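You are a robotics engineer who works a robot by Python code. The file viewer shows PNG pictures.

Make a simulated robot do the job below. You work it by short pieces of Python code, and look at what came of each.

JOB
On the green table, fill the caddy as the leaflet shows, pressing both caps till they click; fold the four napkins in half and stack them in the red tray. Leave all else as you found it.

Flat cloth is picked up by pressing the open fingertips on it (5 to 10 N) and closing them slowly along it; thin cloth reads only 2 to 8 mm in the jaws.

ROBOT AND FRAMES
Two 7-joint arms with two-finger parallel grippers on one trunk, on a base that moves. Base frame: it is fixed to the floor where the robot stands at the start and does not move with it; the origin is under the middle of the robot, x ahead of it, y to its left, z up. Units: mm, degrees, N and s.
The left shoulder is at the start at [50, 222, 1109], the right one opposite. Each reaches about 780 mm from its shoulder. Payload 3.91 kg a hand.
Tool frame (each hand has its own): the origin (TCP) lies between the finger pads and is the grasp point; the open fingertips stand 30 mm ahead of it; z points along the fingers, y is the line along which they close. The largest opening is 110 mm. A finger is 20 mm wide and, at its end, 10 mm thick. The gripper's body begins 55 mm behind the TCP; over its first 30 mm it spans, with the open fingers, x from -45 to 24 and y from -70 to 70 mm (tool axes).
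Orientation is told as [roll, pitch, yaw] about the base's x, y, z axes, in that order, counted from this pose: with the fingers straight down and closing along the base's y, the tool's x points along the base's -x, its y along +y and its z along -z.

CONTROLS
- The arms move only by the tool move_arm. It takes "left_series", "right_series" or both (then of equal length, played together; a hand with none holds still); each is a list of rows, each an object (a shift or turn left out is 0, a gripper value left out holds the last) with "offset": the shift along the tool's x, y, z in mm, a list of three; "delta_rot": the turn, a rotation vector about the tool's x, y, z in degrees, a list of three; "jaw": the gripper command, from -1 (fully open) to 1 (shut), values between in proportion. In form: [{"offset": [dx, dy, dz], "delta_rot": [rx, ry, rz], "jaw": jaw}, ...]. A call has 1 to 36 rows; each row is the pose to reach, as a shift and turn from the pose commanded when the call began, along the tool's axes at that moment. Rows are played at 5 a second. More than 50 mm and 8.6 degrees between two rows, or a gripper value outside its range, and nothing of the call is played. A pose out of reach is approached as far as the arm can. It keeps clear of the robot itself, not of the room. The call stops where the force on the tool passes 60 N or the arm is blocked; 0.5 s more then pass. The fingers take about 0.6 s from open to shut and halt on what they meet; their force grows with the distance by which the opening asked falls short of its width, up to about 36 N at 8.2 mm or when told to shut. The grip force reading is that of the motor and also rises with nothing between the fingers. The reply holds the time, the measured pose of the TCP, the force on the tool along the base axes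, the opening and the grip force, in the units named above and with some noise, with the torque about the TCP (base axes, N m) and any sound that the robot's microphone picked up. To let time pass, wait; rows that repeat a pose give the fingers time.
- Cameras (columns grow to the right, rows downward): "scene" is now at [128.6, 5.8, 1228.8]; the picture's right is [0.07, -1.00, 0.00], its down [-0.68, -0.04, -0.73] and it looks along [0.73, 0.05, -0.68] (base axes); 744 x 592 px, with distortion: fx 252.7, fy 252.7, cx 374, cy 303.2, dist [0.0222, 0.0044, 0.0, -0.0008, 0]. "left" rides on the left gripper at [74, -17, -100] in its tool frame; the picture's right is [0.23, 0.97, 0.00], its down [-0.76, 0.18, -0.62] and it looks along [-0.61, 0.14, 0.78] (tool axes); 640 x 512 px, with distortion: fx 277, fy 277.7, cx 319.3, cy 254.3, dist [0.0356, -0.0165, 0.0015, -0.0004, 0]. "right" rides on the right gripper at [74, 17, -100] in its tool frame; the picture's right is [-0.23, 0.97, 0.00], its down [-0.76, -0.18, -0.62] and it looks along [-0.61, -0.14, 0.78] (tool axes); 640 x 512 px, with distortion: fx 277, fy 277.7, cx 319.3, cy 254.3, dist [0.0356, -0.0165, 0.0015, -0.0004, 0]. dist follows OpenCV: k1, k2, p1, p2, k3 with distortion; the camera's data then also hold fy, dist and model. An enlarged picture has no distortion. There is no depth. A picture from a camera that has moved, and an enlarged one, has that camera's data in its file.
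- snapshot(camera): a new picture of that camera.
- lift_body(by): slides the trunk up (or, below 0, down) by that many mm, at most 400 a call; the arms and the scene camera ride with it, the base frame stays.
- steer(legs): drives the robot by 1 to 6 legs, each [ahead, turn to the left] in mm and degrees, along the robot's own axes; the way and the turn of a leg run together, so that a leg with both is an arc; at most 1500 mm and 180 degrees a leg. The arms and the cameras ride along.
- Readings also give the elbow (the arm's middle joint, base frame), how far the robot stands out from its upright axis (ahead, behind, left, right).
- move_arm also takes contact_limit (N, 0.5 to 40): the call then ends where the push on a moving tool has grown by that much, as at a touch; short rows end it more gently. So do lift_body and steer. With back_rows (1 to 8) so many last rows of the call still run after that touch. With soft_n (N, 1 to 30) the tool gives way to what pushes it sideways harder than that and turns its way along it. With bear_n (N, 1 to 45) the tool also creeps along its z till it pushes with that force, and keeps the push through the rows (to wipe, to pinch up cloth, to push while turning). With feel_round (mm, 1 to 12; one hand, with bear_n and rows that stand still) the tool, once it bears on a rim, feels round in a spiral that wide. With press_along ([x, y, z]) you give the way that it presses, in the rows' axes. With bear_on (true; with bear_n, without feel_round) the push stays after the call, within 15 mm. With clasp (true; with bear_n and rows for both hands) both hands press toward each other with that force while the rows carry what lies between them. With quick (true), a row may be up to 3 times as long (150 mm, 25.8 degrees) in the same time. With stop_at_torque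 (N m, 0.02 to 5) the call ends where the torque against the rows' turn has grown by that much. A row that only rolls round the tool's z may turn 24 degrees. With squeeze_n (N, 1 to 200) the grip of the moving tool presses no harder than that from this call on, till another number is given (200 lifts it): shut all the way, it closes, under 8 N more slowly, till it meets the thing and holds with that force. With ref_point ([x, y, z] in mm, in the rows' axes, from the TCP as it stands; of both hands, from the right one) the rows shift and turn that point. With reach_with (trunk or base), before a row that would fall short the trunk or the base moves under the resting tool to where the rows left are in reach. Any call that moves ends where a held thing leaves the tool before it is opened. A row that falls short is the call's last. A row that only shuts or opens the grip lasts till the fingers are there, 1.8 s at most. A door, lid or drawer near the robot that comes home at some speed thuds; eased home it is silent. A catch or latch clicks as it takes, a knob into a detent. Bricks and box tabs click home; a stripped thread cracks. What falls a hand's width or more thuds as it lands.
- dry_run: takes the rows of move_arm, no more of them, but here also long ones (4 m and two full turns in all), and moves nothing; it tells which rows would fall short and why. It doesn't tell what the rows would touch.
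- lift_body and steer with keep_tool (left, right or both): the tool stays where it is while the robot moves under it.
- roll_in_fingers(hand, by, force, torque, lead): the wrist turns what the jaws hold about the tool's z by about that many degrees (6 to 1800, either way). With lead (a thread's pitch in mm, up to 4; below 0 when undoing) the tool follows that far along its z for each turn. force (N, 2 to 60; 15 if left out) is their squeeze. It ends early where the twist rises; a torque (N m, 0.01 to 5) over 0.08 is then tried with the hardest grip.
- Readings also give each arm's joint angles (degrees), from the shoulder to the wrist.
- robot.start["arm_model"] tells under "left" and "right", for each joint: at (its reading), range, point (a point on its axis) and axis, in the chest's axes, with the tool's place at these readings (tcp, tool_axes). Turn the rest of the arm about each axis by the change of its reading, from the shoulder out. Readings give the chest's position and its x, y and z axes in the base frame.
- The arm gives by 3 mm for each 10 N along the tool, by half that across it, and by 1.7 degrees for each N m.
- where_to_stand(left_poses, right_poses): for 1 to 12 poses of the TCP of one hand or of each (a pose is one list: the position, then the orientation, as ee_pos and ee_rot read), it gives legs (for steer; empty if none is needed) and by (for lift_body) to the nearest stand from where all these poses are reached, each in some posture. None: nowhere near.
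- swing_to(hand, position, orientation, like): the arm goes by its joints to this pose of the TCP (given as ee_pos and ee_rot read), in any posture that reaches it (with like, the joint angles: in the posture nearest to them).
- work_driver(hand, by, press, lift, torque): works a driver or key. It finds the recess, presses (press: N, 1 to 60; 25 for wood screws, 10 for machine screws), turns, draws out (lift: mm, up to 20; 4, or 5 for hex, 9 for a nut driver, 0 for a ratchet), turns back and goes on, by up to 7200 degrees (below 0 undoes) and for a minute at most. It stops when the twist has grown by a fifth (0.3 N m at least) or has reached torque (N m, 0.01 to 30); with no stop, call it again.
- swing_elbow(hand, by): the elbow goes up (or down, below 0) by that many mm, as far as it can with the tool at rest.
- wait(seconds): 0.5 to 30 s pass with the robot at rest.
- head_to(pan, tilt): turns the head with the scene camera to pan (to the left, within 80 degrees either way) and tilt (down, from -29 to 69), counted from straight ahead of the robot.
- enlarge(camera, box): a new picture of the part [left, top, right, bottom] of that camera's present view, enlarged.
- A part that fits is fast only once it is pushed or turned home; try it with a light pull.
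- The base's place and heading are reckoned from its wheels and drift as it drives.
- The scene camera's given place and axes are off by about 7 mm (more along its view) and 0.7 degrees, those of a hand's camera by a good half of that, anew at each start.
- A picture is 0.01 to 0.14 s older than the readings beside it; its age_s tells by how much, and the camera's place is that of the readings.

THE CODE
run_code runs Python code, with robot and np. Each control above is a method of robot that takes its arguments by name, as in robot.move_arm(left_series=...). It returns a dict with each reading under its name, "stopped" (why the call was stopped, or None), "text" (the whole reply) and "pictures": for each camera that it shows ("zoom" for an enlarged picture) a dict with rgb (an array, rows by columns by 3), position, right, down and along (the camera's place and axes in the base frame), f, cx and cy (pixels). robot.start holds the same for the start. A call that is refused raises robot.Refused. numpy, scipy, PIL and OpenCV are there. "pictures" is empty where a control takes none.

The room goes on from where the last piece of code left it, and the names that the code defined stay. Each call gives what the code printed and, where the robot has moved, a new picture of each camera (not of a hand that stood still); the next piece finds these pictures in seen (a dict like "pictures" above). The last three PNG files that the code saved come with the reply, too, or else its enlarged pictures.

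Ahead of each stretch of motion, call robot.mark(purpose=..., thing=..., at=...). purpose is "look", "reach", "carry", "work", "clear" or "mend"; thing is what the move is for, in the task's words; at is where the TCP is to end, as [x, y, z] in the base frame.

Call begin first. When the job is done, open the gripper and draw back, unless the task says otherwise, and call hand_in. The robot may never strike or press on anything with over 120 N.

Request:
begin()

```text
The code runs in /workdir/runs/start0.
time: 0.0
left_ee_pos: [301.7, 267.8, 990.6]
left_ee_rot: [-0.1, 0.0, 0.0]
left_contact_force: [0.0, 0.0, 0.0]
left_wrist_torque: [0.0, 0.0, 0.0]
left_grip_width: 110.0
left_gripper_force: 0.0
left_joint angles: [-17.5, 120.1, 24.9, 134.0, -65.6, 73.7, -128.4]
left_elbow: [114.0, 475.0, 1253.0]
right_ee_pos: [341.5, -1.8, 1012.8]
right_ee_rot: [0.1, -0.1, -0.1]
right_contact_force: [0.0, 0.0, 0.0]
right_wrist_torque: [0.0, 0.0, 0.0]
right_grip_width: 110.0
right_gripper_force: 0.0
right_joint angles: [98.5, 16.3, -80.4, 108.0, -78.6, 98.6, -86.7]
right_elbow: [338.0, -287.0, 1155.0]
trunk travel left (down, up): [-351.0, 131.0]
robot x, y, heading: [-2.7, 1.3, -0.1]
stands out: [400.0, 290.0, 550.0, 340.0]
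chest position: [0.0, -0.0, 1109.0]
chest axes: [[1.0, 0.0, 0.0], [0.0, 1.0, 0.0], [0.0, 0.0, 1.0]]
head pan, tilt: [3.7, 43.0]
at 0 s; pictures: scene, right, left
```

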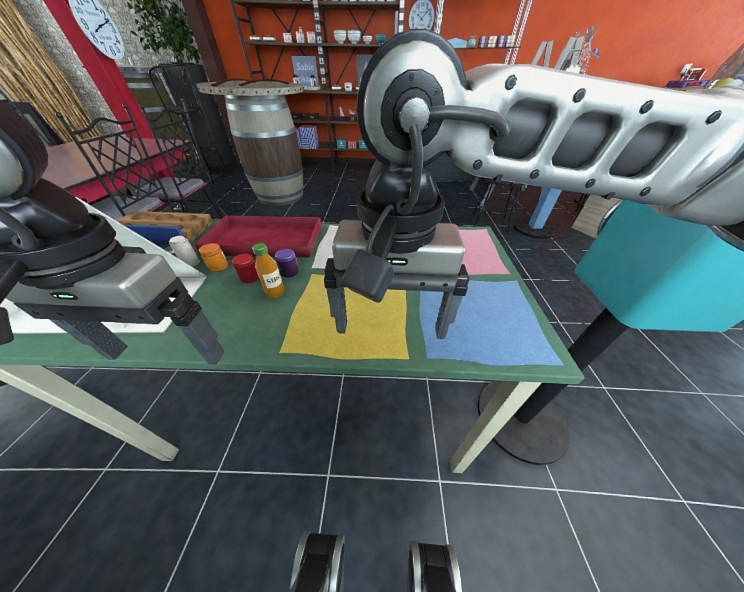

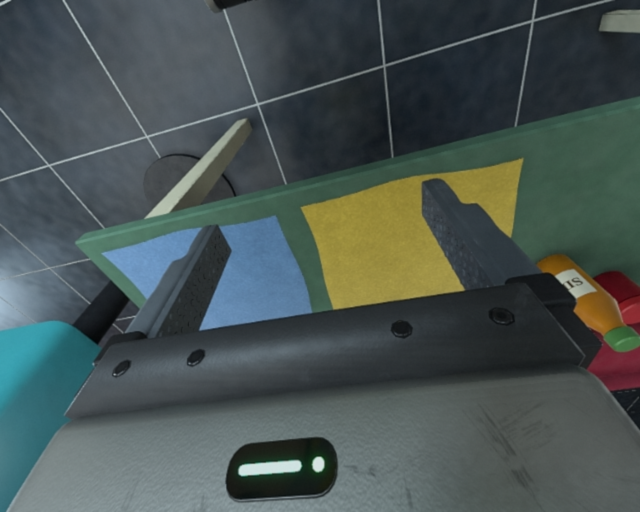

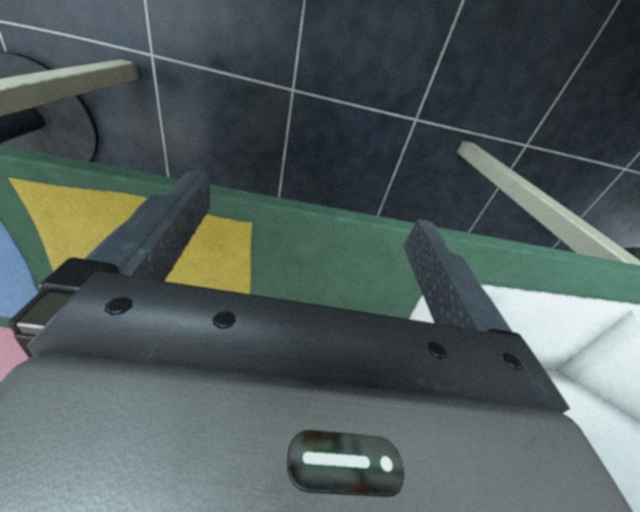

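```python
import numpy as np, cv2
from PIL import Image
print(robot.start.keys())
print(robot.start['arm_model'])
s=robot.start['pictures']['scene']
print({k:v for k,v in s.items() if k!='rgb'})
z=robot.enlarge(camera='scene', box=[100,180,340,370])
print({k:v for k,v in z['pictures']['zoom'].items() if k!='rgb'})
Image.fromarray(z['pictures']['zoom']['rgb']).save('a.png')
z=robot.enlarge(camera='scene', box=[0,170,220,370])
Image.fromarray(z['pictures']['zoom']['rgb']).save('b.png')
z=robot.enlarge(camera='scene', box=[270,180,600,420])
Image.fromarray(z['pictures']['zoom']['rgb']).save('c.png')
```

```text
dict_keys(['stopped', 'text', 'time', 'left_ee_pos', 'left_ee_rot', 'left_contact_force', 'left_wrist_torque', 'left_grip_width', 'left_gripper_force', 'left_joint angles', 'left_elbow', 'right_ee_pos', 'right_ee_rot', 'right_contact_force', 'right_wrist_torque', 'right_grip_width', 'right_gripper_force', 'right_joint angles', 'right_elbow', 'trunk travel left (down, up)', 'robot x, y, heading', 'stands out', 'chest position', 'chest axes', 'head pan, tilt', 'pictures', 'arm_model'])
{'left': {'at': [-17.46, 120.13, 24.88, 134.03, -65.57, 73.74, -128.38], 'range': [[-66.0, 170.0], [-23.0, 147.0], [-147.0, 147.0], [2.0, 144.0], [-164.0, 164.0], [-115.0, 115.0], [-172.0, 172.0]], 'point': [[50.0, 157.8, 0.0], [50.0, 222.2, 0.0], [63.4, 299.5, 42.8], [114.3, 475.4, 144.0], [184.9, 415.5, 126.2], [301.7, 268.1, 71.6], [301.7, 268.0, 16.6]], 'axis': [[0.0, -1.0, 0.0], [0.9539, 0.0, -0.3], [-0.1506, -0.8649, -0.4789], [0.1659, 0.4554, -0.8747], [-0.596, 0.753, 0.279], [0.7839, 0.6209, -0.0009], [0.0, 0.0014, 1.0]], 'slides': [False, False, False, False, False, False, False], 'tcp': [301.7, 267.8, -118.4], 'tool_axes': [[-1.0, 0.0001, 0.0], [0.0001, 1.0, -0.0014], [0.0, -0.0014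, -1.0]]}, 'right': {'at': [98.45, 16.3, -80.42, 107.95, -78.59, 98.63, -86.67], 'range': [[-66.0, 170.0], [-23.0, 147.0], [-147.0, 147.0], [2.0, 144.0], [-164.0, 164.0], [-115.0, 115.0], [-172.0, 172.0]], 'point': [[50.0, -157.8, 0.0], [50.0, -222.2, 0.0], [134.8, -247.3, 12.6], [337.5, -286.8, 46.1], [352.0, -195.4, 64.0], [341.1, -2.1, 93.8], [341.2, -2.0, 38.8]], 'axis': [[0.0, -1.0, 0.0], [0.147, 0.0, -0.9891], [0.9494, -0.2806, 0.1411], [-0.1912, -0.1597, 0.9685], [-0.0555, 0.9869, 0.1518], [-0.9984, -0.0559, -0.0021], [0.002, 0.0018, -1.0]], 'slides': [False, False, False, False, False, False, False], 'tcp': [341.5, -1.8, -96.2], 'tool_axes': [[-1.0, 0.0022, -0.002], [0.0022, 1.0, 0.0018], [0.002, 0.0018, -1.0]]}}
{'position': array([ 128.6,    5.8, 1228.8]), 'right': array([ 0.0654, -0.9979,  0.    ]), 'down': array([-0.6809, -0.0446, -0.731 ]), 'along': array([ 0.7295,  0.0478, -0.6823]), 'f': 252.7, 'cx': 374.0, 'cy': 303.2, 'fy': 252.7, 'dist': array([ 0.0222,  0.0044,  0.    , -0.0008,  0.    ]), 'model': 'radial', 'age_s': 0.043}
{'position': array([ 128.6,    5.8, 1228.8]), 'right': array([ 0.0654, -0.9979,  0.    ]), 'down': array([-0.6809, -0.0446, -0.731 ]), 'along': array([ 0.7295,  0.0478, -0.6823]), 'f': 788.6, 'cx': 838.4, 'cy': 381.8, 'age_s': 0.043}
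at 0 s; pictures: a.png, b.png, c.png
```

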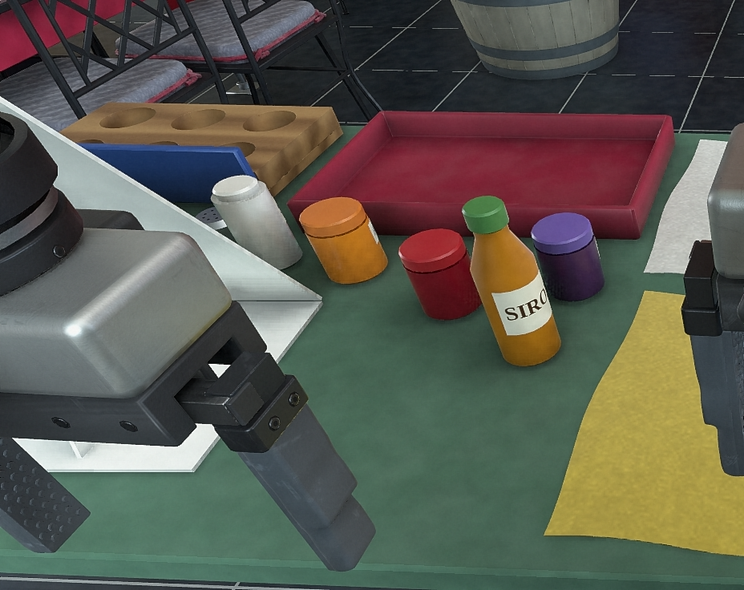

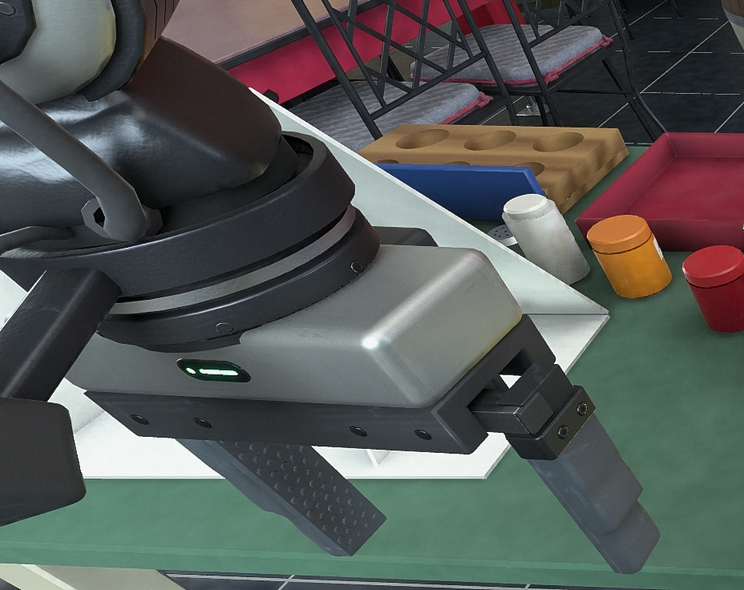

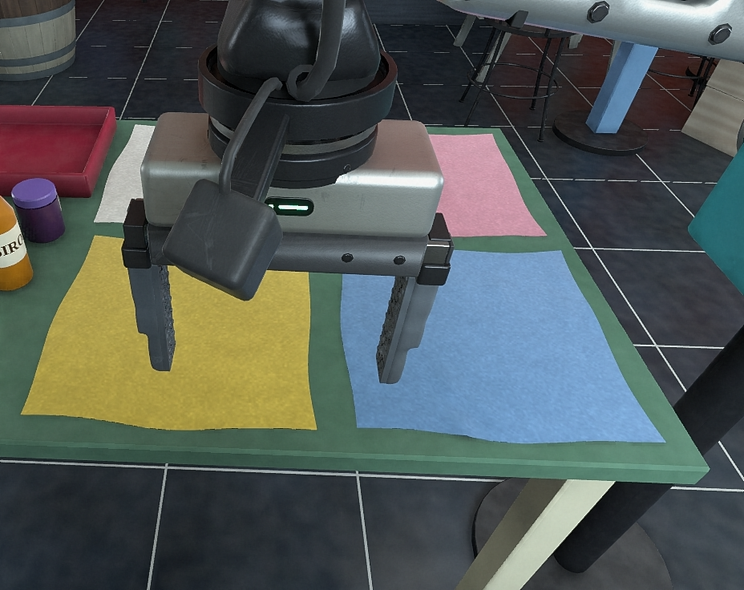

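```python
from scipy.spatial.transform import Rotation as Rot
def ray(p,u,v):
    f=p['f']; fy=p.get('fy',f)
    if 'dist' in p and p['dist'] is not None:
        K=np.array([[f,0,p['cx']],[0,fy,p['cy']],[0,0,1.]])
        xy=cv2.undistortPointsIter(np.array([[[u,v]]],float),K,np.array(p['dist'],float),None,None,(3,100,1e-9))[0,0]
    else:
        xy=np.array([(u-p['cx'])/f,(v-p['cy'])/fy])
    d=np.array(p['right'])*xy[0]+np.array(p['down'])*xy[1]+np.array(p['along'])
    return np.array(p['position'],float), d/np.linalg.norm(d)
def onz(p,u,v,z):
    o,d=ray(p,u,v); return o+d*(z-o[2])/d[2]
def proj(p,P):
    P=np.atleast_2d(np.array(P,float))-np.array(p['position'])
    X=np.stack([P@p['right'],P@p['down'],P@p['along']],1)
    f=p['f']; fy=p.get('fy',f)
    K=np.array([[f,0,p['cx']],[0,fy,p['cy']],[0,0,1.]])
    dist=np.array(p['dist'],float) if 'dist' in p else np.zeros(5)
    return cv2.projectPoints(X,np.zeros(3),np.zeros(3),K,dist)[0][:,0]
def tri(obs):
    A=np.zeros((3,3));b=np.zeros(3); rs=[ray(*o) for o in obs]
    for o,d in rs:
        M=np.eye(3)-np.outer(d,d);A+=M;b+=M@o
    P=np.linalg.solve(A,b)
    return P,[round(float(np.linalg.norm(np.cross(P-o,d))),1) for o,d in rs]
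np.set_printoptions(precision=1,suppress=True)
P0=robot.start['pictures']
sc,R_,L_=P0['scene'],P0['right'],P0['left']
print(tri([(sc,279.5,352),(R_,523,158),(L_,252,222)]))
print(tri([(sc,409.5,359),(R_,301,208),(L_,10,178)]))
print(tri([(sc,563,365),(R_,103,253)]))
print(tri([(sc,584,378),(R_,76,242)]))
```

```text
(array([424.7, 213. , 803.5]), [4.6, 4.4, 3.6])
(array([427.9, -46.5, 801.6]), [1.2, 3.4, 2.5])
(array([ 446.6, -356.8,  783.8]), [0.0, 0.0])
(array([ 423.5, -387.8,  777.3]), [0.2, 0.2])
at 0 s; pictures: none, as the robot has not moved
```

```python
for n,(u,v) in dict(tabFR=(584,378),tabBR=(488,227),tabFL=(0,362),trayFL=(196,256),trayFR=(307,257),trayBR=(321,226),bottle=(274,293),purple=(289,273),red=(248,278),orange=(217,267),salt=(190,262),standFR=(162,332),standBR=(206,277),yFL=(279,352),yFR=(409,359),yBL=(310,274),bFL=(426,358),bFR=(563,365),bBR=(518,281),pFR=(510,274),pBR=(486,230),wFL=(312,267),wBL=(329,225),caddy=(193,240)).items():
    print(n,onz(sc,u,v,800))
z=robot.enlarge(camera='scene', box=[90,190,230,300])
Image.fromarray(z['pictures']['zoom']['rgb']).save('a.png')
```

```text
tabFR [ 408.9 -368.2  800. ]
tabBR [1020. -352.  800.]
tabFL [377.9 731.5 800. ]
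trayFL [762.5 592.3 800. ]
trayFR [781.8 255.5 800. ]
trayBR [989.6 257.5 800. ]
bottle [608.7 296.5 800. ]
purple [696.8 285.  800. ]
red [666.2 389.9 800. ]
orange [710.9 500.3 800. ]
salt [729.9 591.  800. ]
standFR [465.  490.7 800. ]
standBR [662.5 505.5 800. ]
yFL [427.8 220.8 800. ]
yFR [427.7 -45.1 800. ]
yBL [696.1 224.6 800. ]
bFL [432.4 -79.4 800. ]
bFR [ 435.  -343.6  800. ]
bBR [ 701.2 -350.1  800. ]
pFR [ 732.5 -339.   800. ]
pBR [ 996.1 -339.   800. ]
wFL [730.3 227.3 800. ]
wBL [999.7 229.8 800. ]
caddy [855.4 657.  800. ]
at 0 s; pictures: a.png
```

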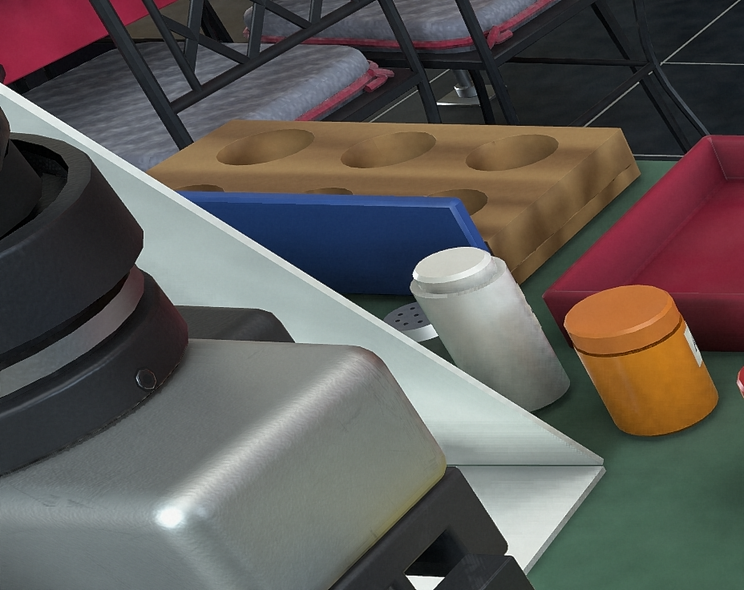

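```python
robot.mark(purpose='look',thing='leaflet and caddy',at=[301.7,267.8,990.6])
r=robot.head_to(pan=50,tilt=30)
print(r['text'])
```

```text
time: 1.5
left_ee_pos: [301.7, 267.8, 990.6]
left_ee_rot: [-0.1, 0.0, 0.0]
left_contact_force: [0.0, -0.1, 0.0]
left_wrist_torque: [0.01, -0.01, 0.0]
left_grip_width: 110.0
left_gripper_force: 0.1
left_joint angles: [-17.5, 120.1, 24.9, 134.0, -65.6, 73.7, -128.4]
left_elbow: [114.0, 475.0, 1253.0]
right_ee_pos: [341.5, -1.8, 1012.8]
right_ee_rot: [0.1, -0.1, -0.1]
right_contact_force: [0.0, 0.0, 0.0]
right_wrist_torque: [0.0, 0.0, 0.0]
right_grip_width: 110.0
right_gripper_force: 0.1
right_joint angles: [98.5, 16.3, -80.4, 108.0, -78.6, 98.6, -86.7]
right_elbow: [338.0, -287.0, 1155.0]
trunk travel left (down, up): [-351.0, 131.0]
robot x, y, heading: [-2.7, 1.3, -0.1]
stands out: [400.0, 290.0, 550.0, 340.0]
chest position: [0.0, -0.0, 1109.0]
chest axes: [[1.0, 0.0, 0.0], [0.0, 1.0, 0.0], [0.0, 0.0, 1.0]]
head pan, tilt: [49.9, 30.1]
at 2 s; pictures: scene
```

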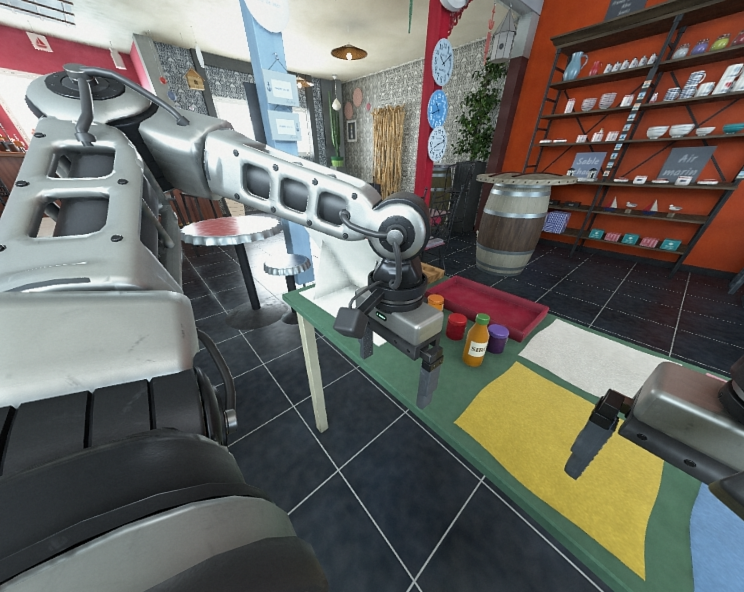

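```python
z=robot.enlarge(camera='scene', box=[270,200,460,370])
Image.fromarray(z['pictures']['zoom']['rgb']).save('a.png')
z=robot.enlarge(camera='scene', box=[400,250,560,380])
Image.fromarray(z['pictures']['zoom']['rgb']).save('b.png')
s2=seen['scene']
for n,(u,v) in dict(tabFL=(284,294),standFL=(300,293),stand2=(312,302),caddy=(445,280)).items():
    print(n,onz(s2,u,v,800))
for n,(u,v) in dict(leg=(322,431),tablefoot=(255,316),stool=(295,316),pillar=(300,283),barrel=(503,274)).items():
    print(n,onz(s2,u,v,0))
for n,(u,v) in dict(legL=(174,458),legR=(458,472),pole=(520,420),barrel=(282,204),chair=(220,220),blue=(535,235)).items():
    print(n,onz(sc,u,v,0))
```

```text
tabFL [388.3 941.8 800. ]
standFL [438.  910.7 800. ]
stand2 [439.6 819.1 800. ]
caddy [958.8 626.2 800. ]
leg [422.8 878.1   0. ]
tablefoot [ 523.6 2242.8    0. ]
stool [ 797.8 2011.1    0. ]
pillar [1144.5 2624.5    0. ]
barrel [3164.8 1255.5    0. ]
legL [428.1 873.6   0. ]
legR [ 447.2 -320.9    0. ]
pole [ 680.  -650.4    0. ]
barrel [3131.9 1322.     0. ]
chair [2648.4 1837.5    0. ]
blue [ 2532.1 -1432.1     0. ]
at 2 s; pictures: a.png, b.png
```

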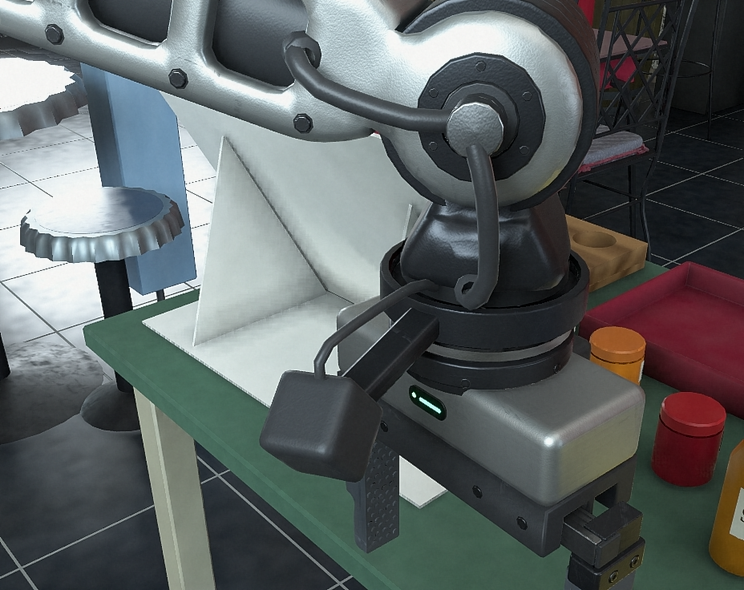

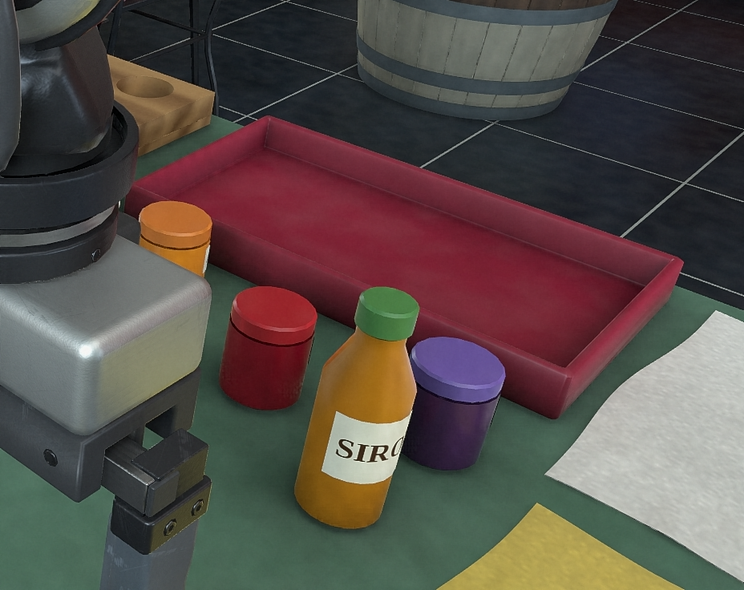

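```python
s2=seen['scene']
z=robot.enlarge(camera='scene', box=[150,150,400,380])
Image.fromarray(z['pictures']['zoom']['rgb']).save('a.png'); zL=z['pictures']['zoom']
z=robot.enlarge(camera='scene', box=[400,130,744,400])
Image.fromarray(z['pictures']['zoom']['rgb']).save('b.png'); zL2=z['pictures']['zoom']
robot.mark(purpose='look',thing='way round the table',at=[341.5,-1.8,1012.8])
r=robot.head_to(pan=-55,tilt=35)
```

```text
at 4 s; pictures: scene, a.png, b.png
```

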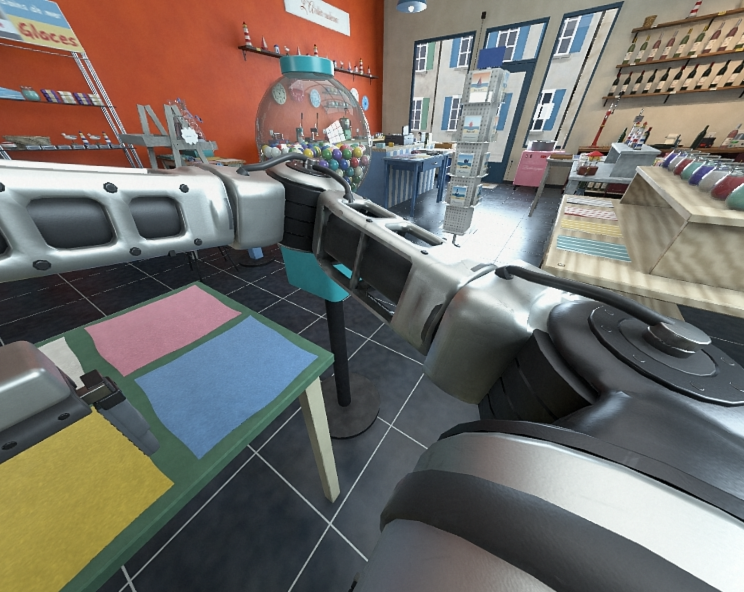

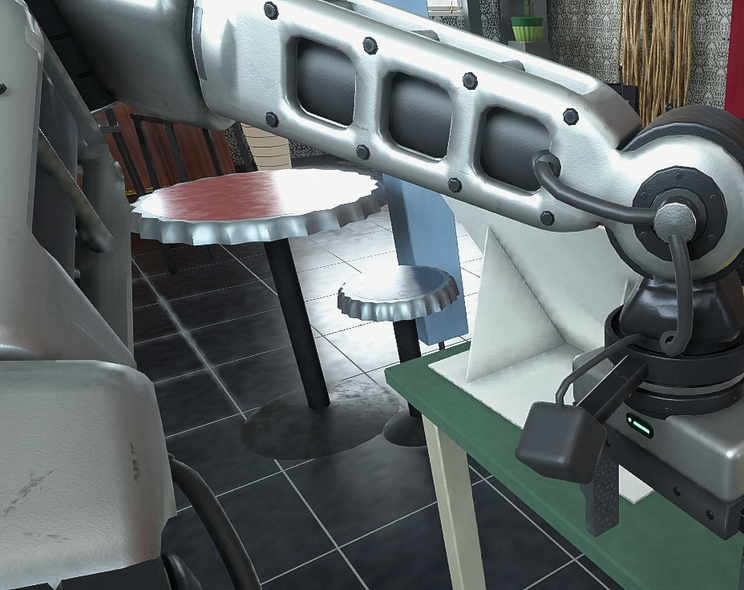

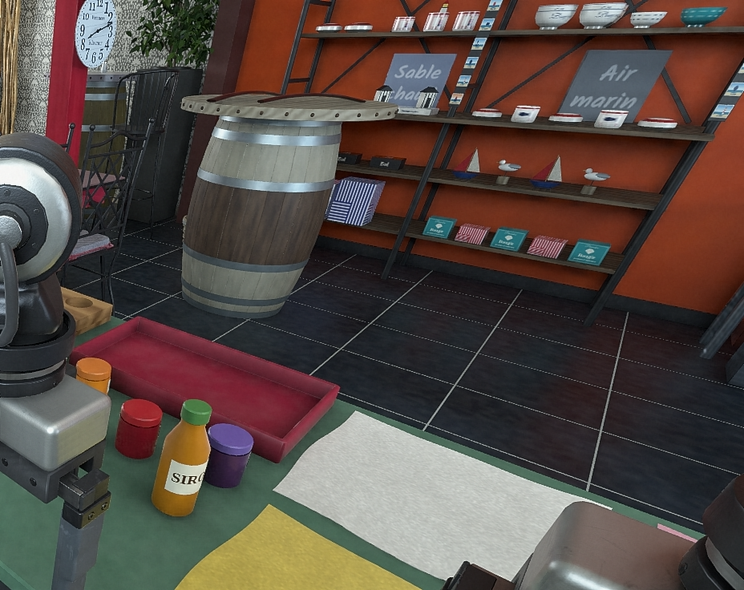

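```python
s3=seen['scene']
for n,(u,v) in dict(pole=(344,404),baseR=(380,400),baseF=(345,438),cards=(457,246),blue=(255,262),stoolleg=(197,281),bluetab=(385,212)).items():
    print(n,onz(s3,u,v,0))
for h in (700,800,900):
    print(h,onz(s3,541,276,h),onz(s3,563,195,h),onz(s3,744,310,h))
print(tri([(sc,576,271),(s3,290,283)]),tri([(sc,630,326),(s3,334,302)]))
print('left')
for n,(u,v) in dict(tablefoot=(320,408),tfl=(241,432),tff=(300,459),stool=(417,418),stoolf=(415,448),stooll=(383,432),pillar=(445,345)).items():
    print(n,onz(zL,u,v,0))
for h in (450,500,700,750):
    print(h,onz(zL,398,285,h),onz(zL,338,290,h),onz(zL,458,283,h),onz(zL,262,192,h),onz(zL,133,208,h),onz(zL,388,185,h))
for n,(u,v) in dict(chairleg=(113,312),barrel=(228,318),shelf=(388,277),shelf2=(588,323),ladder=(705,357)).items():
    print(n,onz(zL2,u,v,0))
print(onz(sc,310,535,150),onz(sc,435,545,150))
z=robot.enlarge(camera='scene', box=[330,100,744,400])
Image.fromarray(z['pictures']['zoom']['rgb']).save('a.png')
z=robot.enlarge(camera='scene', box=[0,100,330,350])
Image.fromarray(z['pictures']['zoom']['rgb']).save('b.png')
```

```text
pole [ 696.8 -651.7    0. ]
baseR [ 549.9 -784.2    0. ]
baseF [ 573.7 -516.3    0. ]
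cards [  978.  -3155.3     0. ]
blue [ 2646.2 -1421.6     0. ]
stoolleg [2723.6 -852.6    0. ]
bluetab [ 2556.5 -3921.4     0. ]
700 [   60.7 -1298.2   700. ] [  111.  -3129.2   700. ] [ -518.5 -1402.7   700. ]
800 [   66.9 -1072.8   800. ] [  108.  -2565.7   800. ] [ -405.3 -1158.    800. ]
900 [  73.1 -847.4  900. ] [  104.9 -2002.3   900. ] [-292.2 -913.3  900. ]
(array([ 747.8, -517.9,  807.8]), [0.8, 0.8]) (array([ 501.3, -471.8,  853. ]), [2.3, 2.3])
left
tablefoot [ 573.5 2350.3    0. ]
tfl [ 310.5 2363.7    0. ]
tff [ 416.3 2067.5    0. ]
stool [ 815.9 2056.6    0. ]
stoolf [ 729.2 1885.4    0. ]
stooll [ 686.4 2047.3    0. ]
pillar [1169.9 2537.9    0. ]
450 [ 880.6 2182.9  450. ] [ 707.  2267.9  450. ] [1046.6 2068.2  450. ] [ 902.5 3930.   450. ] [ 340.1 3978.7  450. ] [1470.4 3662.8  450. ]
500 [ 832.  2051.1  500. ] [ 669.2 2130.8  500. ] [ 987.6 1943.6  500. ] [ 852.5 3689.   500. ] [ 325.3 3734.7  500. ] [1384.9 3438.6  500. ]
700 [ 637.5 1524.1  700. ] [ 518.2 1582.5  700. ] [ 751.7 1445.2  700. ] [ 652.6 2725.2  700. ] [ 266.  2758.7  700. ] [1043.  2541.5  700. ]
750 [ 588.9 1392.3  750. ] [ 480.4 1445.4  750. ] [ 692.7 1320.6  750. ] [ 602.6 2484.2  750. ] [ 251.1 2514.7  750. ] [ 957.5 2317.2  750. ]
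chairleg [2635.8 1726.5    0. ]
barrel [3050.8 1269.2    0. ]
shelf [4478.7  921.4    0. ]
shelf2 [4472.1  -13.6    0. ]
ladder [4355.7 -426.5    0. ]
[211.5 210.8 150. ] [ 214.5 -175.8  150. ]
at 4 s; pictures: a.png, b.png
```

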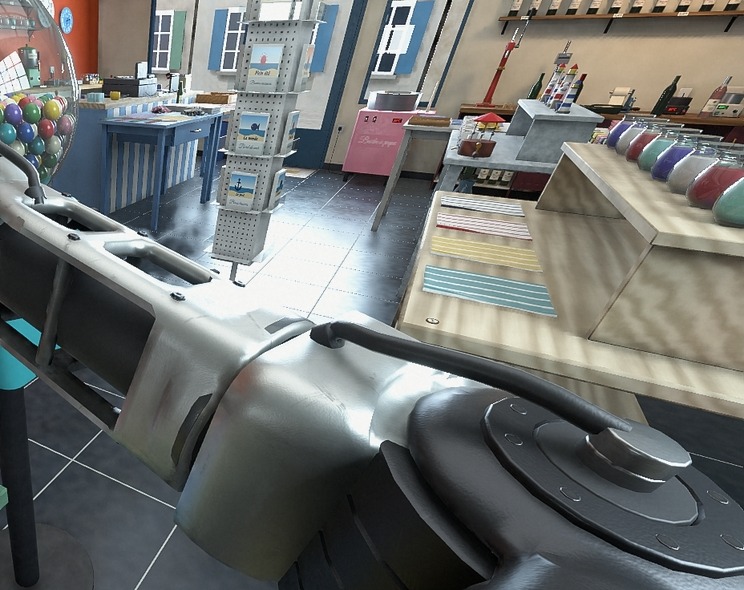

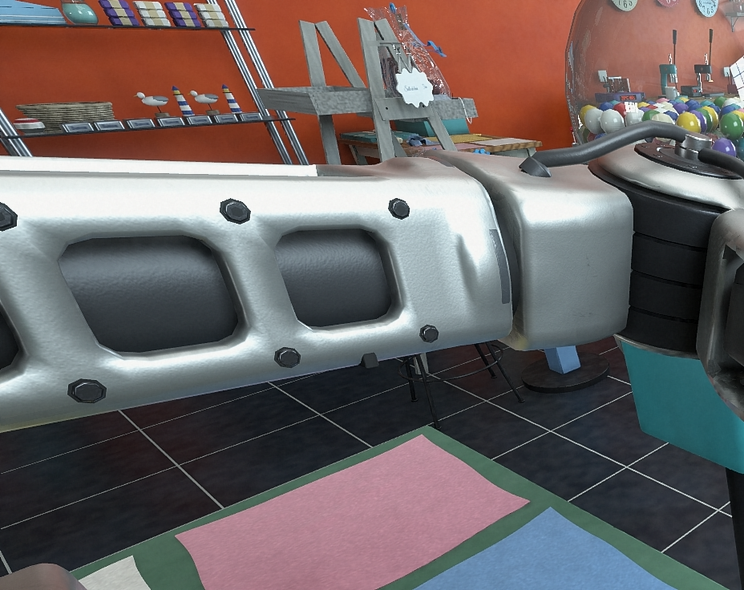

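```python
robot.mark(purpose='reach',thing='far side of the green table, where the leaflet faces',at=[-268,302,991])
r=robot.steer(legs=[[0,90]])
print(r['text'])
r=robot.head_to(pan=-5,tilt=35)
```

```text
time: 8.0
left_ee_pos: [-260.1, 308.4, 990.7]
left_ee_rot: [-0.1, 0.0, 88.6]
left_contact_force: [0.4, -0.8, -0.2]
left_wrist_torque: [0.1, 0.13, -0.01]
left_grip_width: 110.0
left_gripper_force: 0.1
left_joint angles: [-17.5, 120.1, 24.9, 134.0, -65.6, 73.7, -128.4]
left_elbow: [-472.0, 126.0, 1253.0]
right_ee_pos: [10.4, 341.6, 1012.6]
right_ee_rot: [0.1, -0.1, 88.5]
right_contact_force: [0.2, -0.3, 0.8]
right_wrist_torque: [0.12, 0.09, -0.15]
right_grip_width: 110.0
right_gripper_force: 0.1
right_joint angles: [98.4, 16.3, -80.4, 107.9, -78.6, 98.6, -86.7]
right_elbow: [295.0, 330.0, 1155.0]
trunk travel left (down, up): [-351.0, 131.0]
robot x, y, heading: [-1.9, 1.1, 88.7]
stands out: [400.0, 290.0, 550.0, 340.0]
chest position: [0.2, 0.1, 1109.0]
chest axes: [[0.0245, 0.9997, -0.0001], [-0.9997, 0.0245, 0.0002], [0.0002, 0.0001, 1.0]]
head pan, tilt: [-54.9, 35.0]
at 10 s; pictures: scene, right, left
```

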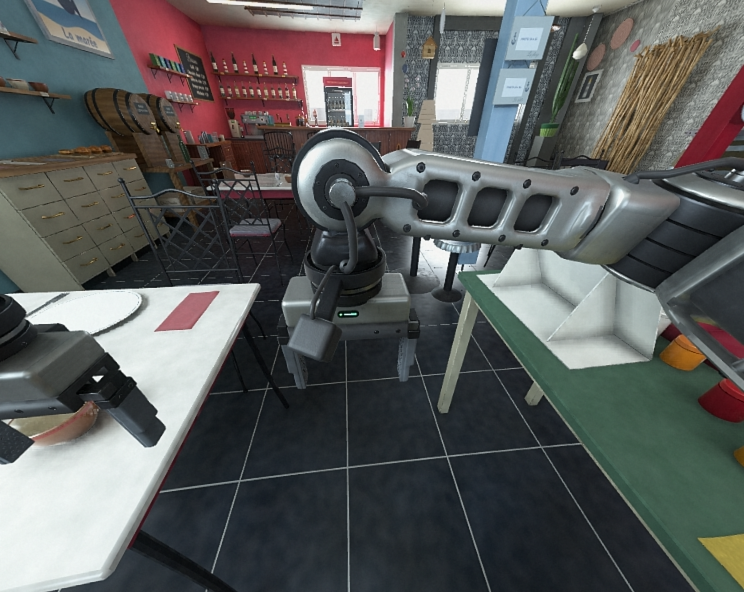

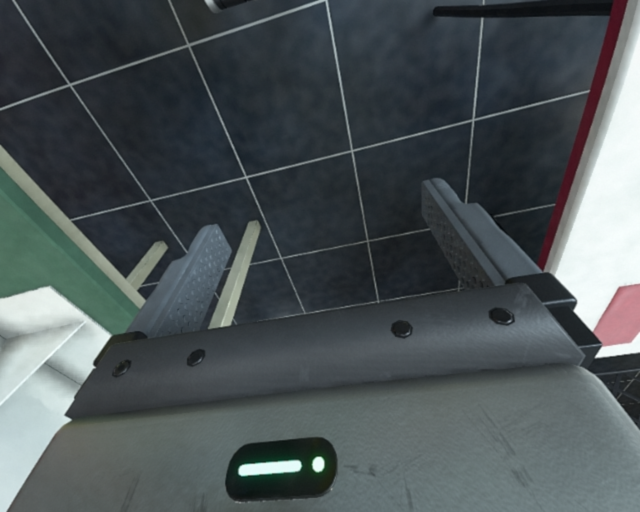

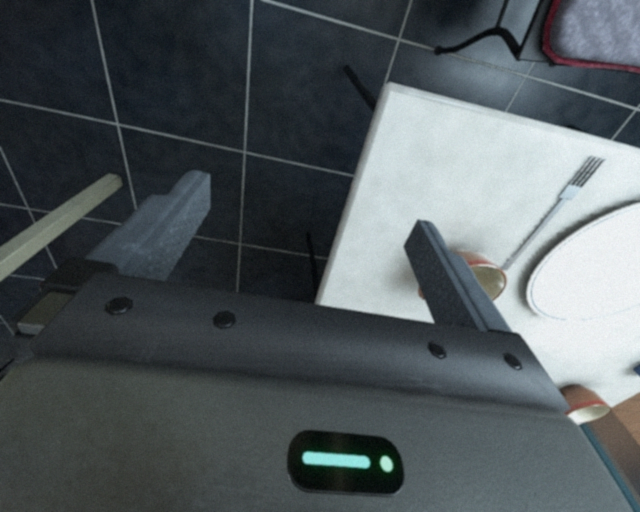

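```python
s4=seen['scene'];l4=seen['left'];r4=seen['right']
print(tri([(s4,104,576),(l4,387,84)]))
print(tri([(s4,260,284),(l4,315,303)]))
print('legs',onz(l4,346,67,0),onz(l4,308,233,0),onz(s4,287,407,0),onz(r4,436,11,0),onz(l4,437,50,0))
print('green leg',onz(s4,442,412,0),onz(s4,531,404,0),onz(r4,253,222,0),onz(l4,113,176,0))
print('green corner',onz(s4,459,274,800),onz(s4,697,590,800))
print('chair legs',onz(s4,264,337,0),onz(s4,245,391,0),onz(s4,283,277,0),onz(s4,289,256,0))
print('stool',onz(s4,447,293,0),onz(s4,413,283,0))
print('wheel',tri([(sc,335,535),(R_,213,10)]))
z=robot.enlarge(camera='scene', box=[100,130,400,430])
Image.fromarray(z['pictures']['zoom']['rgb']).save('a.png')
z=robot.enlarge(camera='scene', box=[400,200,744,460])
Image.fromarray(z['pictures']['zoom']['rgb']).save('b.png')
```

```text
(array([-324.5,  258.9,  752.7]), [4.0, 4.0])
(array([-202.7,  448.4,  990.3]), [100.2, 100.2])
legs [-347.5  307.8    0. ] [-341.4  972.     0. ] [-363.1  980.8    0. ] [-360.  317.    0.] [-616.1  208.3    0. ]
green leg [455.  858.4   0. ] [948.5 854.1   0. ] [466.8 863.3   0. ] [483.6 859.7   0. ]
green corner [409.8 909.1 800. ] [381.5 159.5 800. ]
chair legs [-619.2 1563.2    0. ] [-616.  1111.7    0. ] [-643.2 2449.     0. ] [-663.4 2952.2    0. ]
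stool [ 885.6 1979.8    0. ] [ 621.9 2189.2    0. ]
wheel (array([201.5,   8.3, 990.4]), [59.4, 59.4])
at 10 s; pictures: a.png, b.png
```

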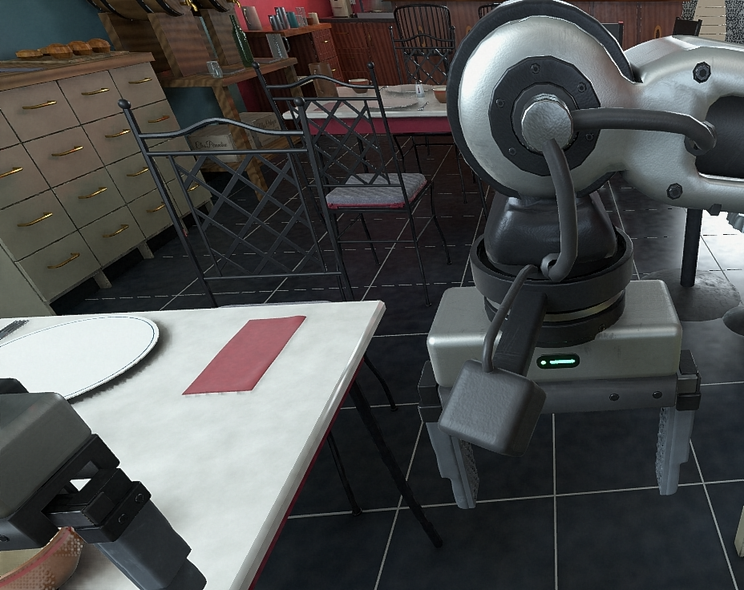

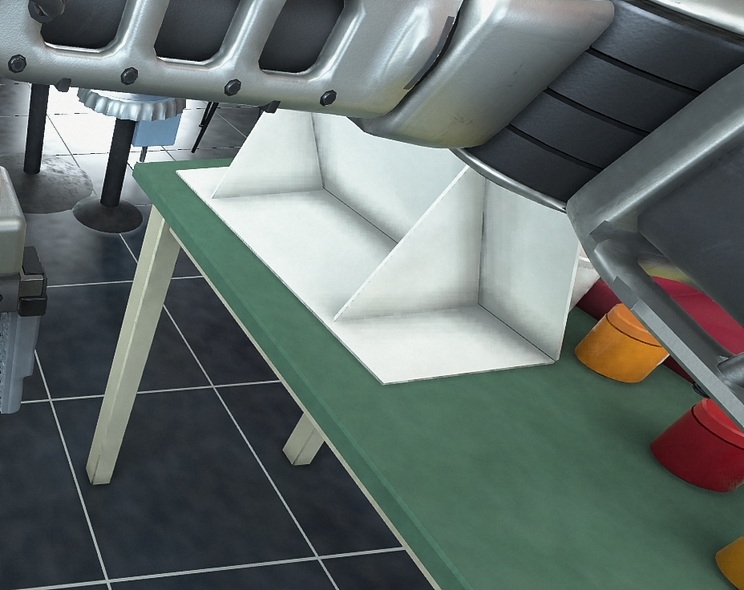

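```python
print(onz(s4,260,284,752))
r=robot.steer(legs=[[300,-2.5],[640,1.5]])
print(r['text'])
```

```text
[-322.2 1001.   752. ]
time: 14.6
left_ee_pos: [-201.3, 1243.8, 990.2]
left_ee_rot: [-0.1, 0.1, 87.4]
left_contact_force: [-0.9, 0.5, -0.2]
left_wrist_torque: [-0.03, -0.14, -0.16]
left_grip_width: 110.0
left_gripper_force: 0.0
left_joint angles: [-17.5, 120.2, 24.9, 134.0, -65.5, 73.7, -128.4]
left_elbow: [-417.0, 1066.0, 1253.0]
right_ee_pos: [69.9, 1271.2, 1012.3]
right_ee_rot: [0.1, 0.0, 87.2]
right_contact_force: [-1.2, 0.4, 0.1]
right_wrist_torque: [0.08, -0.09, -0.31]
right_grip_width: 110.0
right_gripper_force: 0.0
right_joint angles: [98.4, 16.3, -80.4, 107.9, -78.6, 98.6, -86.7]
right_elbow: [354.0, 1253.0, 1155.0]
trunk travel left (down, up): [-351.0, 131.0]
robot x, y, heading: [55.6, 931.4, 87.3]
stands out: [400.0, 290.0, 550.0, 340.0]
chest position: [52.4, 930.1, 1109.0]
chest axes: [[0.0461, 0.9989, -0.0009], [-0.9989, 0.0461, 0.0], [0.0, 0.0009, 1.0]]
head pan, tilt: [-5.0, 35.1]
at 15 s; pictures: scene, right, left
```

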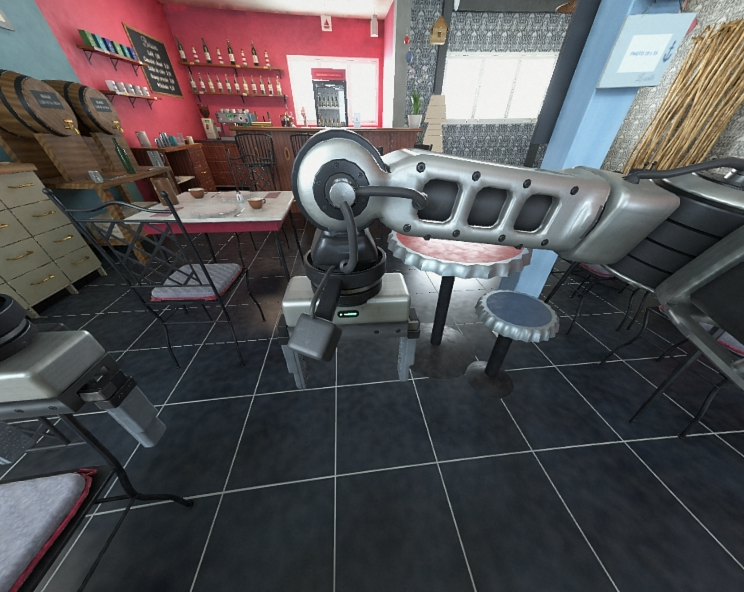

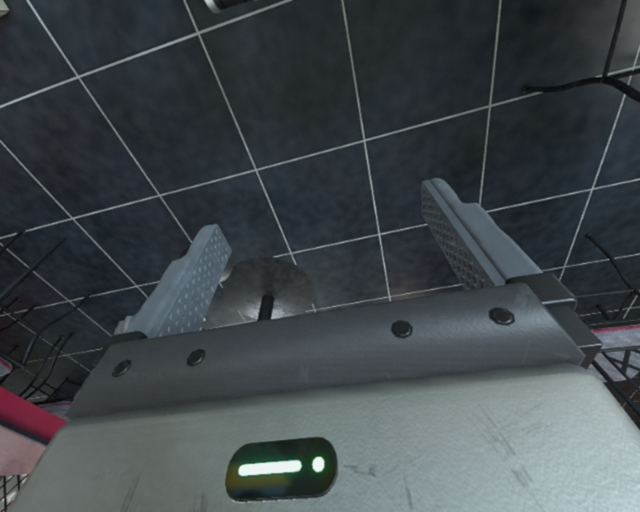

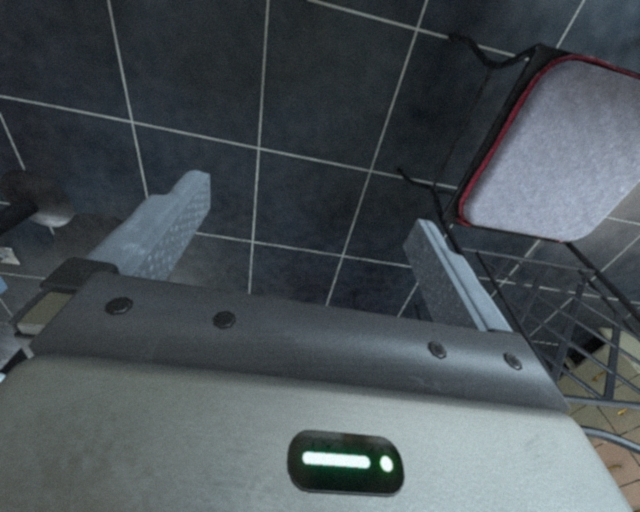

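```python
s5=seen['scene']
for n,(u,v) in dict(stool=(490,378),stoolf=(495,399),bar=(435,343),ch1=(630,421),ch2=(681,437),ch3=(600,364),chL=(191,503)).items(): print(n,onz(s5,u,v,0))
print(onz(s5,525,342,480),onz(s5,557,325,480),onz(s5,478,310,480))
print(onz(seen['right'],4,10,0))
```

```text
stool [ 886.8 1950.3    0. ]
stoolf [ 842.  1813.8    0. ]
bar [ 659.2 2279.6    0. ]
ch1 [1445.5 1618.3    0. ]
ch2 [1601.8 1524.8    0. ]
ch3 [1619.6 1968.5    0. ]
chL [-599.5 1545.8    0. ]
[ 812.4 1766.   480. ] [1026.1 1851.5  480. ] [ 721.9 2009.   480. ]
[944.2 886.2   0. ]
at 15 s; pictures: none, as the robot has not moved
```

```python
r=robot.steer(legs=[[615,-88],[100,0]])
print(r['text'])
r=robot.head_to(pan=-25,tilt=42)
```

```text
time: 19.7
left_ee_pos: [857.1, 1591.2, 990.2]
left_ee_rot: [-0.1, 0.0, 1.3]
left_contact_force: [0.4, 0.7, -0.8]
left_wrist_torque: [-0.13, -0.07, -0.13]
left_grip_width: 110.0
left_gripper_force: 0.1
left_joint angles: [-17.4, 120.1, 24.8, 134.1, -65.6, 73.7, -128.4]
left_elbow: [665.0, 1795.0, 1253.0]
right_ee_pos: [903.5, 1322.3, 1012.5]
right_ee_rot: [0.1, -0.1, 1.2]
right_contact_force: [0.4, 1.1, 0.4]
right_wrist_torque: [-0.13, -0.08, -0.15]
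right_grip_width: 110.0
right_gripper_force: 0.0
right_joint angles: [98.4, 16.4, -80.4, 108.0, -78.6, 98.7, -86.7]
right_elbow: [905.0, 1037.0, 1155.0]
trunk travel left (down, up): [-351.0, 132.0]
robot x, y, heading: [562.3, 1313.7, 1.4]
stands out: [400.0, 290.0, 550.0, 340.0]
chest position: [561.9, 1316.6, 1109.0]
chest axes: [[0.9997, 0.0229, -0.0005], [-0.0229, 0.9997, 0.0], [0.0005, 0.0001, 1.0]]
head pan, tilt: [-5.0, 35.0]
cut short: leg 1
at 21 s; pictures: scene, right, left
```

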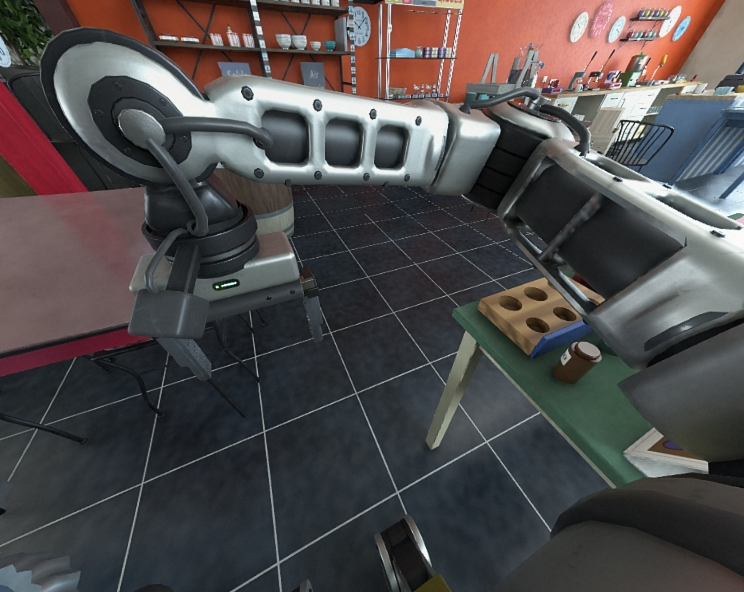

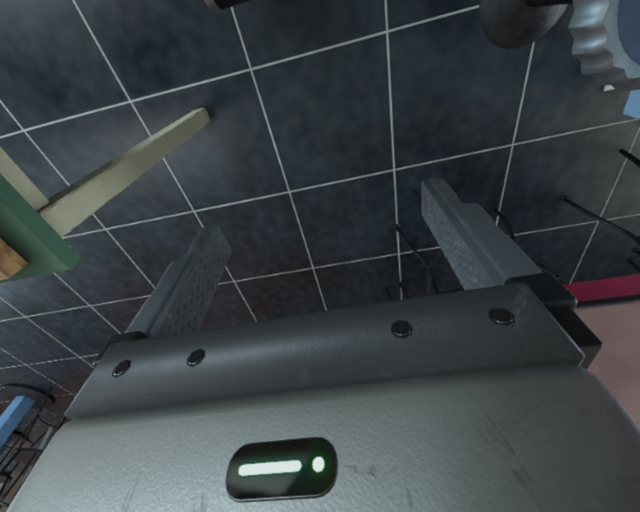

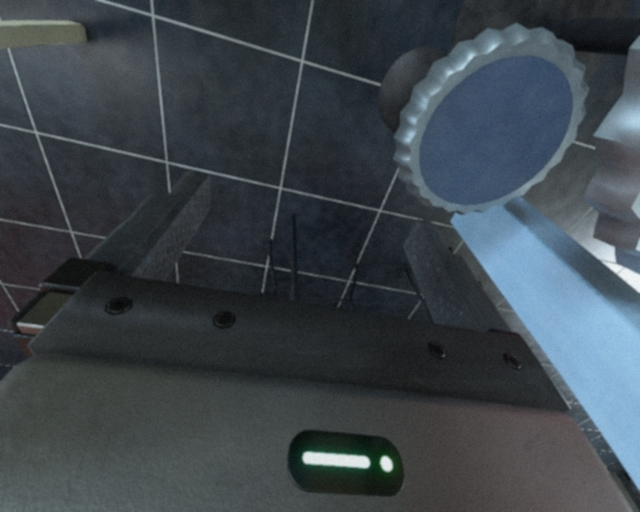

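```python
s6=seen['scene'];r6=seen['right']
print(tri([(s6,453,311),(r6,81,256)]))
print(tri([(s6,432,449),(r6,209,113)]))
print('green',onz(s6,453,311,800),onz(s6,610,480,800),onz(s6,478,300,800))
print('pink',onz(s6,0,355,750),onz(s6,130,325,750),onz(s6,0,198,750))
for n,(u,v) in dict(l1=(244,416),l2=(258,381),l3=(160,414),l4=(85,442),l5=(253,336),l6=(266,325)).items(): print(n,onz(s6,u,v,0))
print('tile',onz(s6,401,493,0),onz(s6,328,335,0),onz(s6,264,432,0),onz(s6,428,364,0))
z=robot.enlarge(camera='scene', box=[450,260,744,490])
Image.fromarray(z['pictures']['zoom']['rgb']).save('a.png')
z=robot.enlarge(camera='scene', box=[0,170,330,450])
Image.fromarray(z['pictures']['zoom']['rgb']).save('b.png')
```

```text
(array([1030.7,  908.2,  770.6]), [8.3, 8.3])
(array([1010.2,  799.7, -262.9]), [1.5, 1.5])
green [1017.6  924.9  800. ] [648.8 935.1 800. ] [1025.7  841.2  800. ]
pink [1344.4 1890.1  750. ] [1343.2 1667.9  750. ] [2545.6 2379.4  750. ]
l1 [1439.8 1636.     0. ]
l2 [1610.  1559.5    0. ]
l3 [1615.4 1998.6    0. ]
l4 [1606.  2264.6    0. ]
l5 [1955.8 1561.1    0. ]
l6 [2021.9 1476.3    0. ]
tile [ 868.9 1084.7    0. ] [1773.9 1126.4    0. ] [1323.8 1555.7    0. ] [1333.8  661.     0. ]
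at 21 s; pictures: a.png, b.png
```

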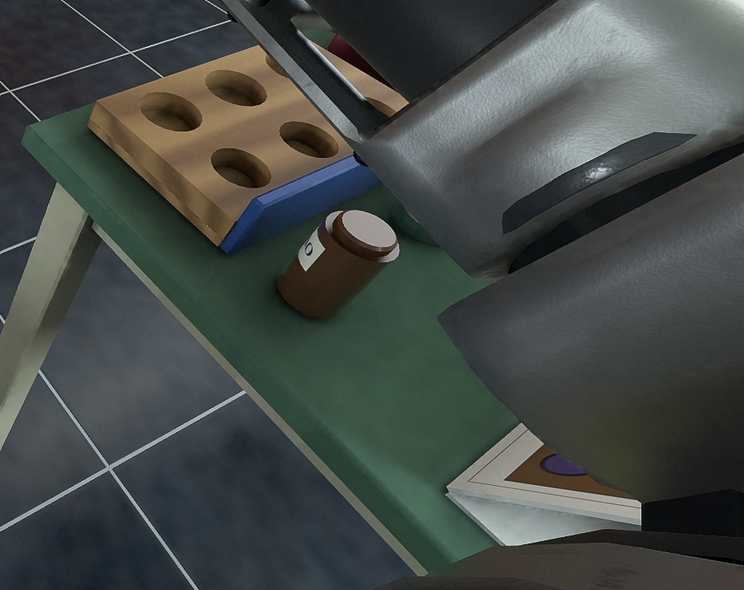

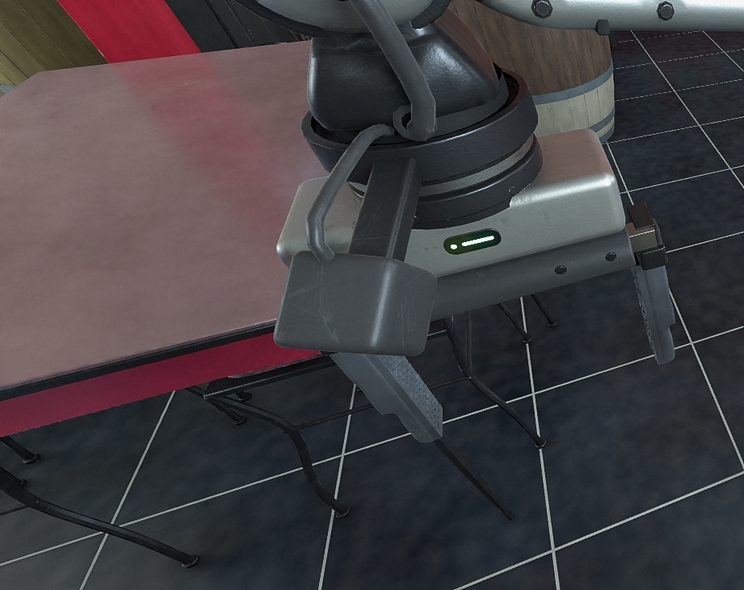

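```python
robot.mark(purpose='reach',thing='far side of the green table, facing leaflet and caddy',at=[1110,250,991])
r=robot.steer(legs=[[470,-4],[570,-86],[420,0],[0,-90]])
print(r['stopped']);print(r['text'])
r=robot.head_to(pan=0,tilt=42)
```

```text
None
time: 33.3
left_ee_pos: [1128.1, 208.7, 990.2]
left_ee_rot: [-0.1, 0.0, -175.0]
left_contact_force: [-0.6, 0.0, -1.5]
left_wrist_torque: [0.09, -0.1, -0.05]
left_grip_width: 110.0
left_gripper_force: 0.1
left_joint angles: [-17.6, 120.2, 24.9, 134.1, -65.6, 73.6, -128.3]
left_elbow: [1332.0, 18.0, 1253.0]
right_ee_pos: [1064.6, 473.3, 1012.5]
right_ee_rot: [0.1, -0.1, -175.1]
right_contact_force: [0.2, -0.6, 1.5]
right_wrist_torque: [0.11, 0.07, -0.05]
right_grip_width: 110.0
right_gripper_force: 0.1
right_joint angles: [98.4, 16.3, -80.4, 108.0, -78.7, 98.6, -86.7]
right_elbow: [1044.0, 758.0, 1155.0]
trunk travel left (down, up): [-351.0, 131.0]
robot x, y, heading: [1404.4, 502.7, -174.9]
stands out: [400.0, 290.0, 550.0, 340.0]
chest position: [1405.0, 501.4, 1109.0]
chest axes: [[-0.9962, -0.0876, 0.0], [0.0876, -0.9962, -0.0001], [0.0001, -0.0001, 1.0]]
head pan, tilt: [-24.9, 42.1]
cut short: leg 2
at 35 s; pictures: scene, right, left
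```

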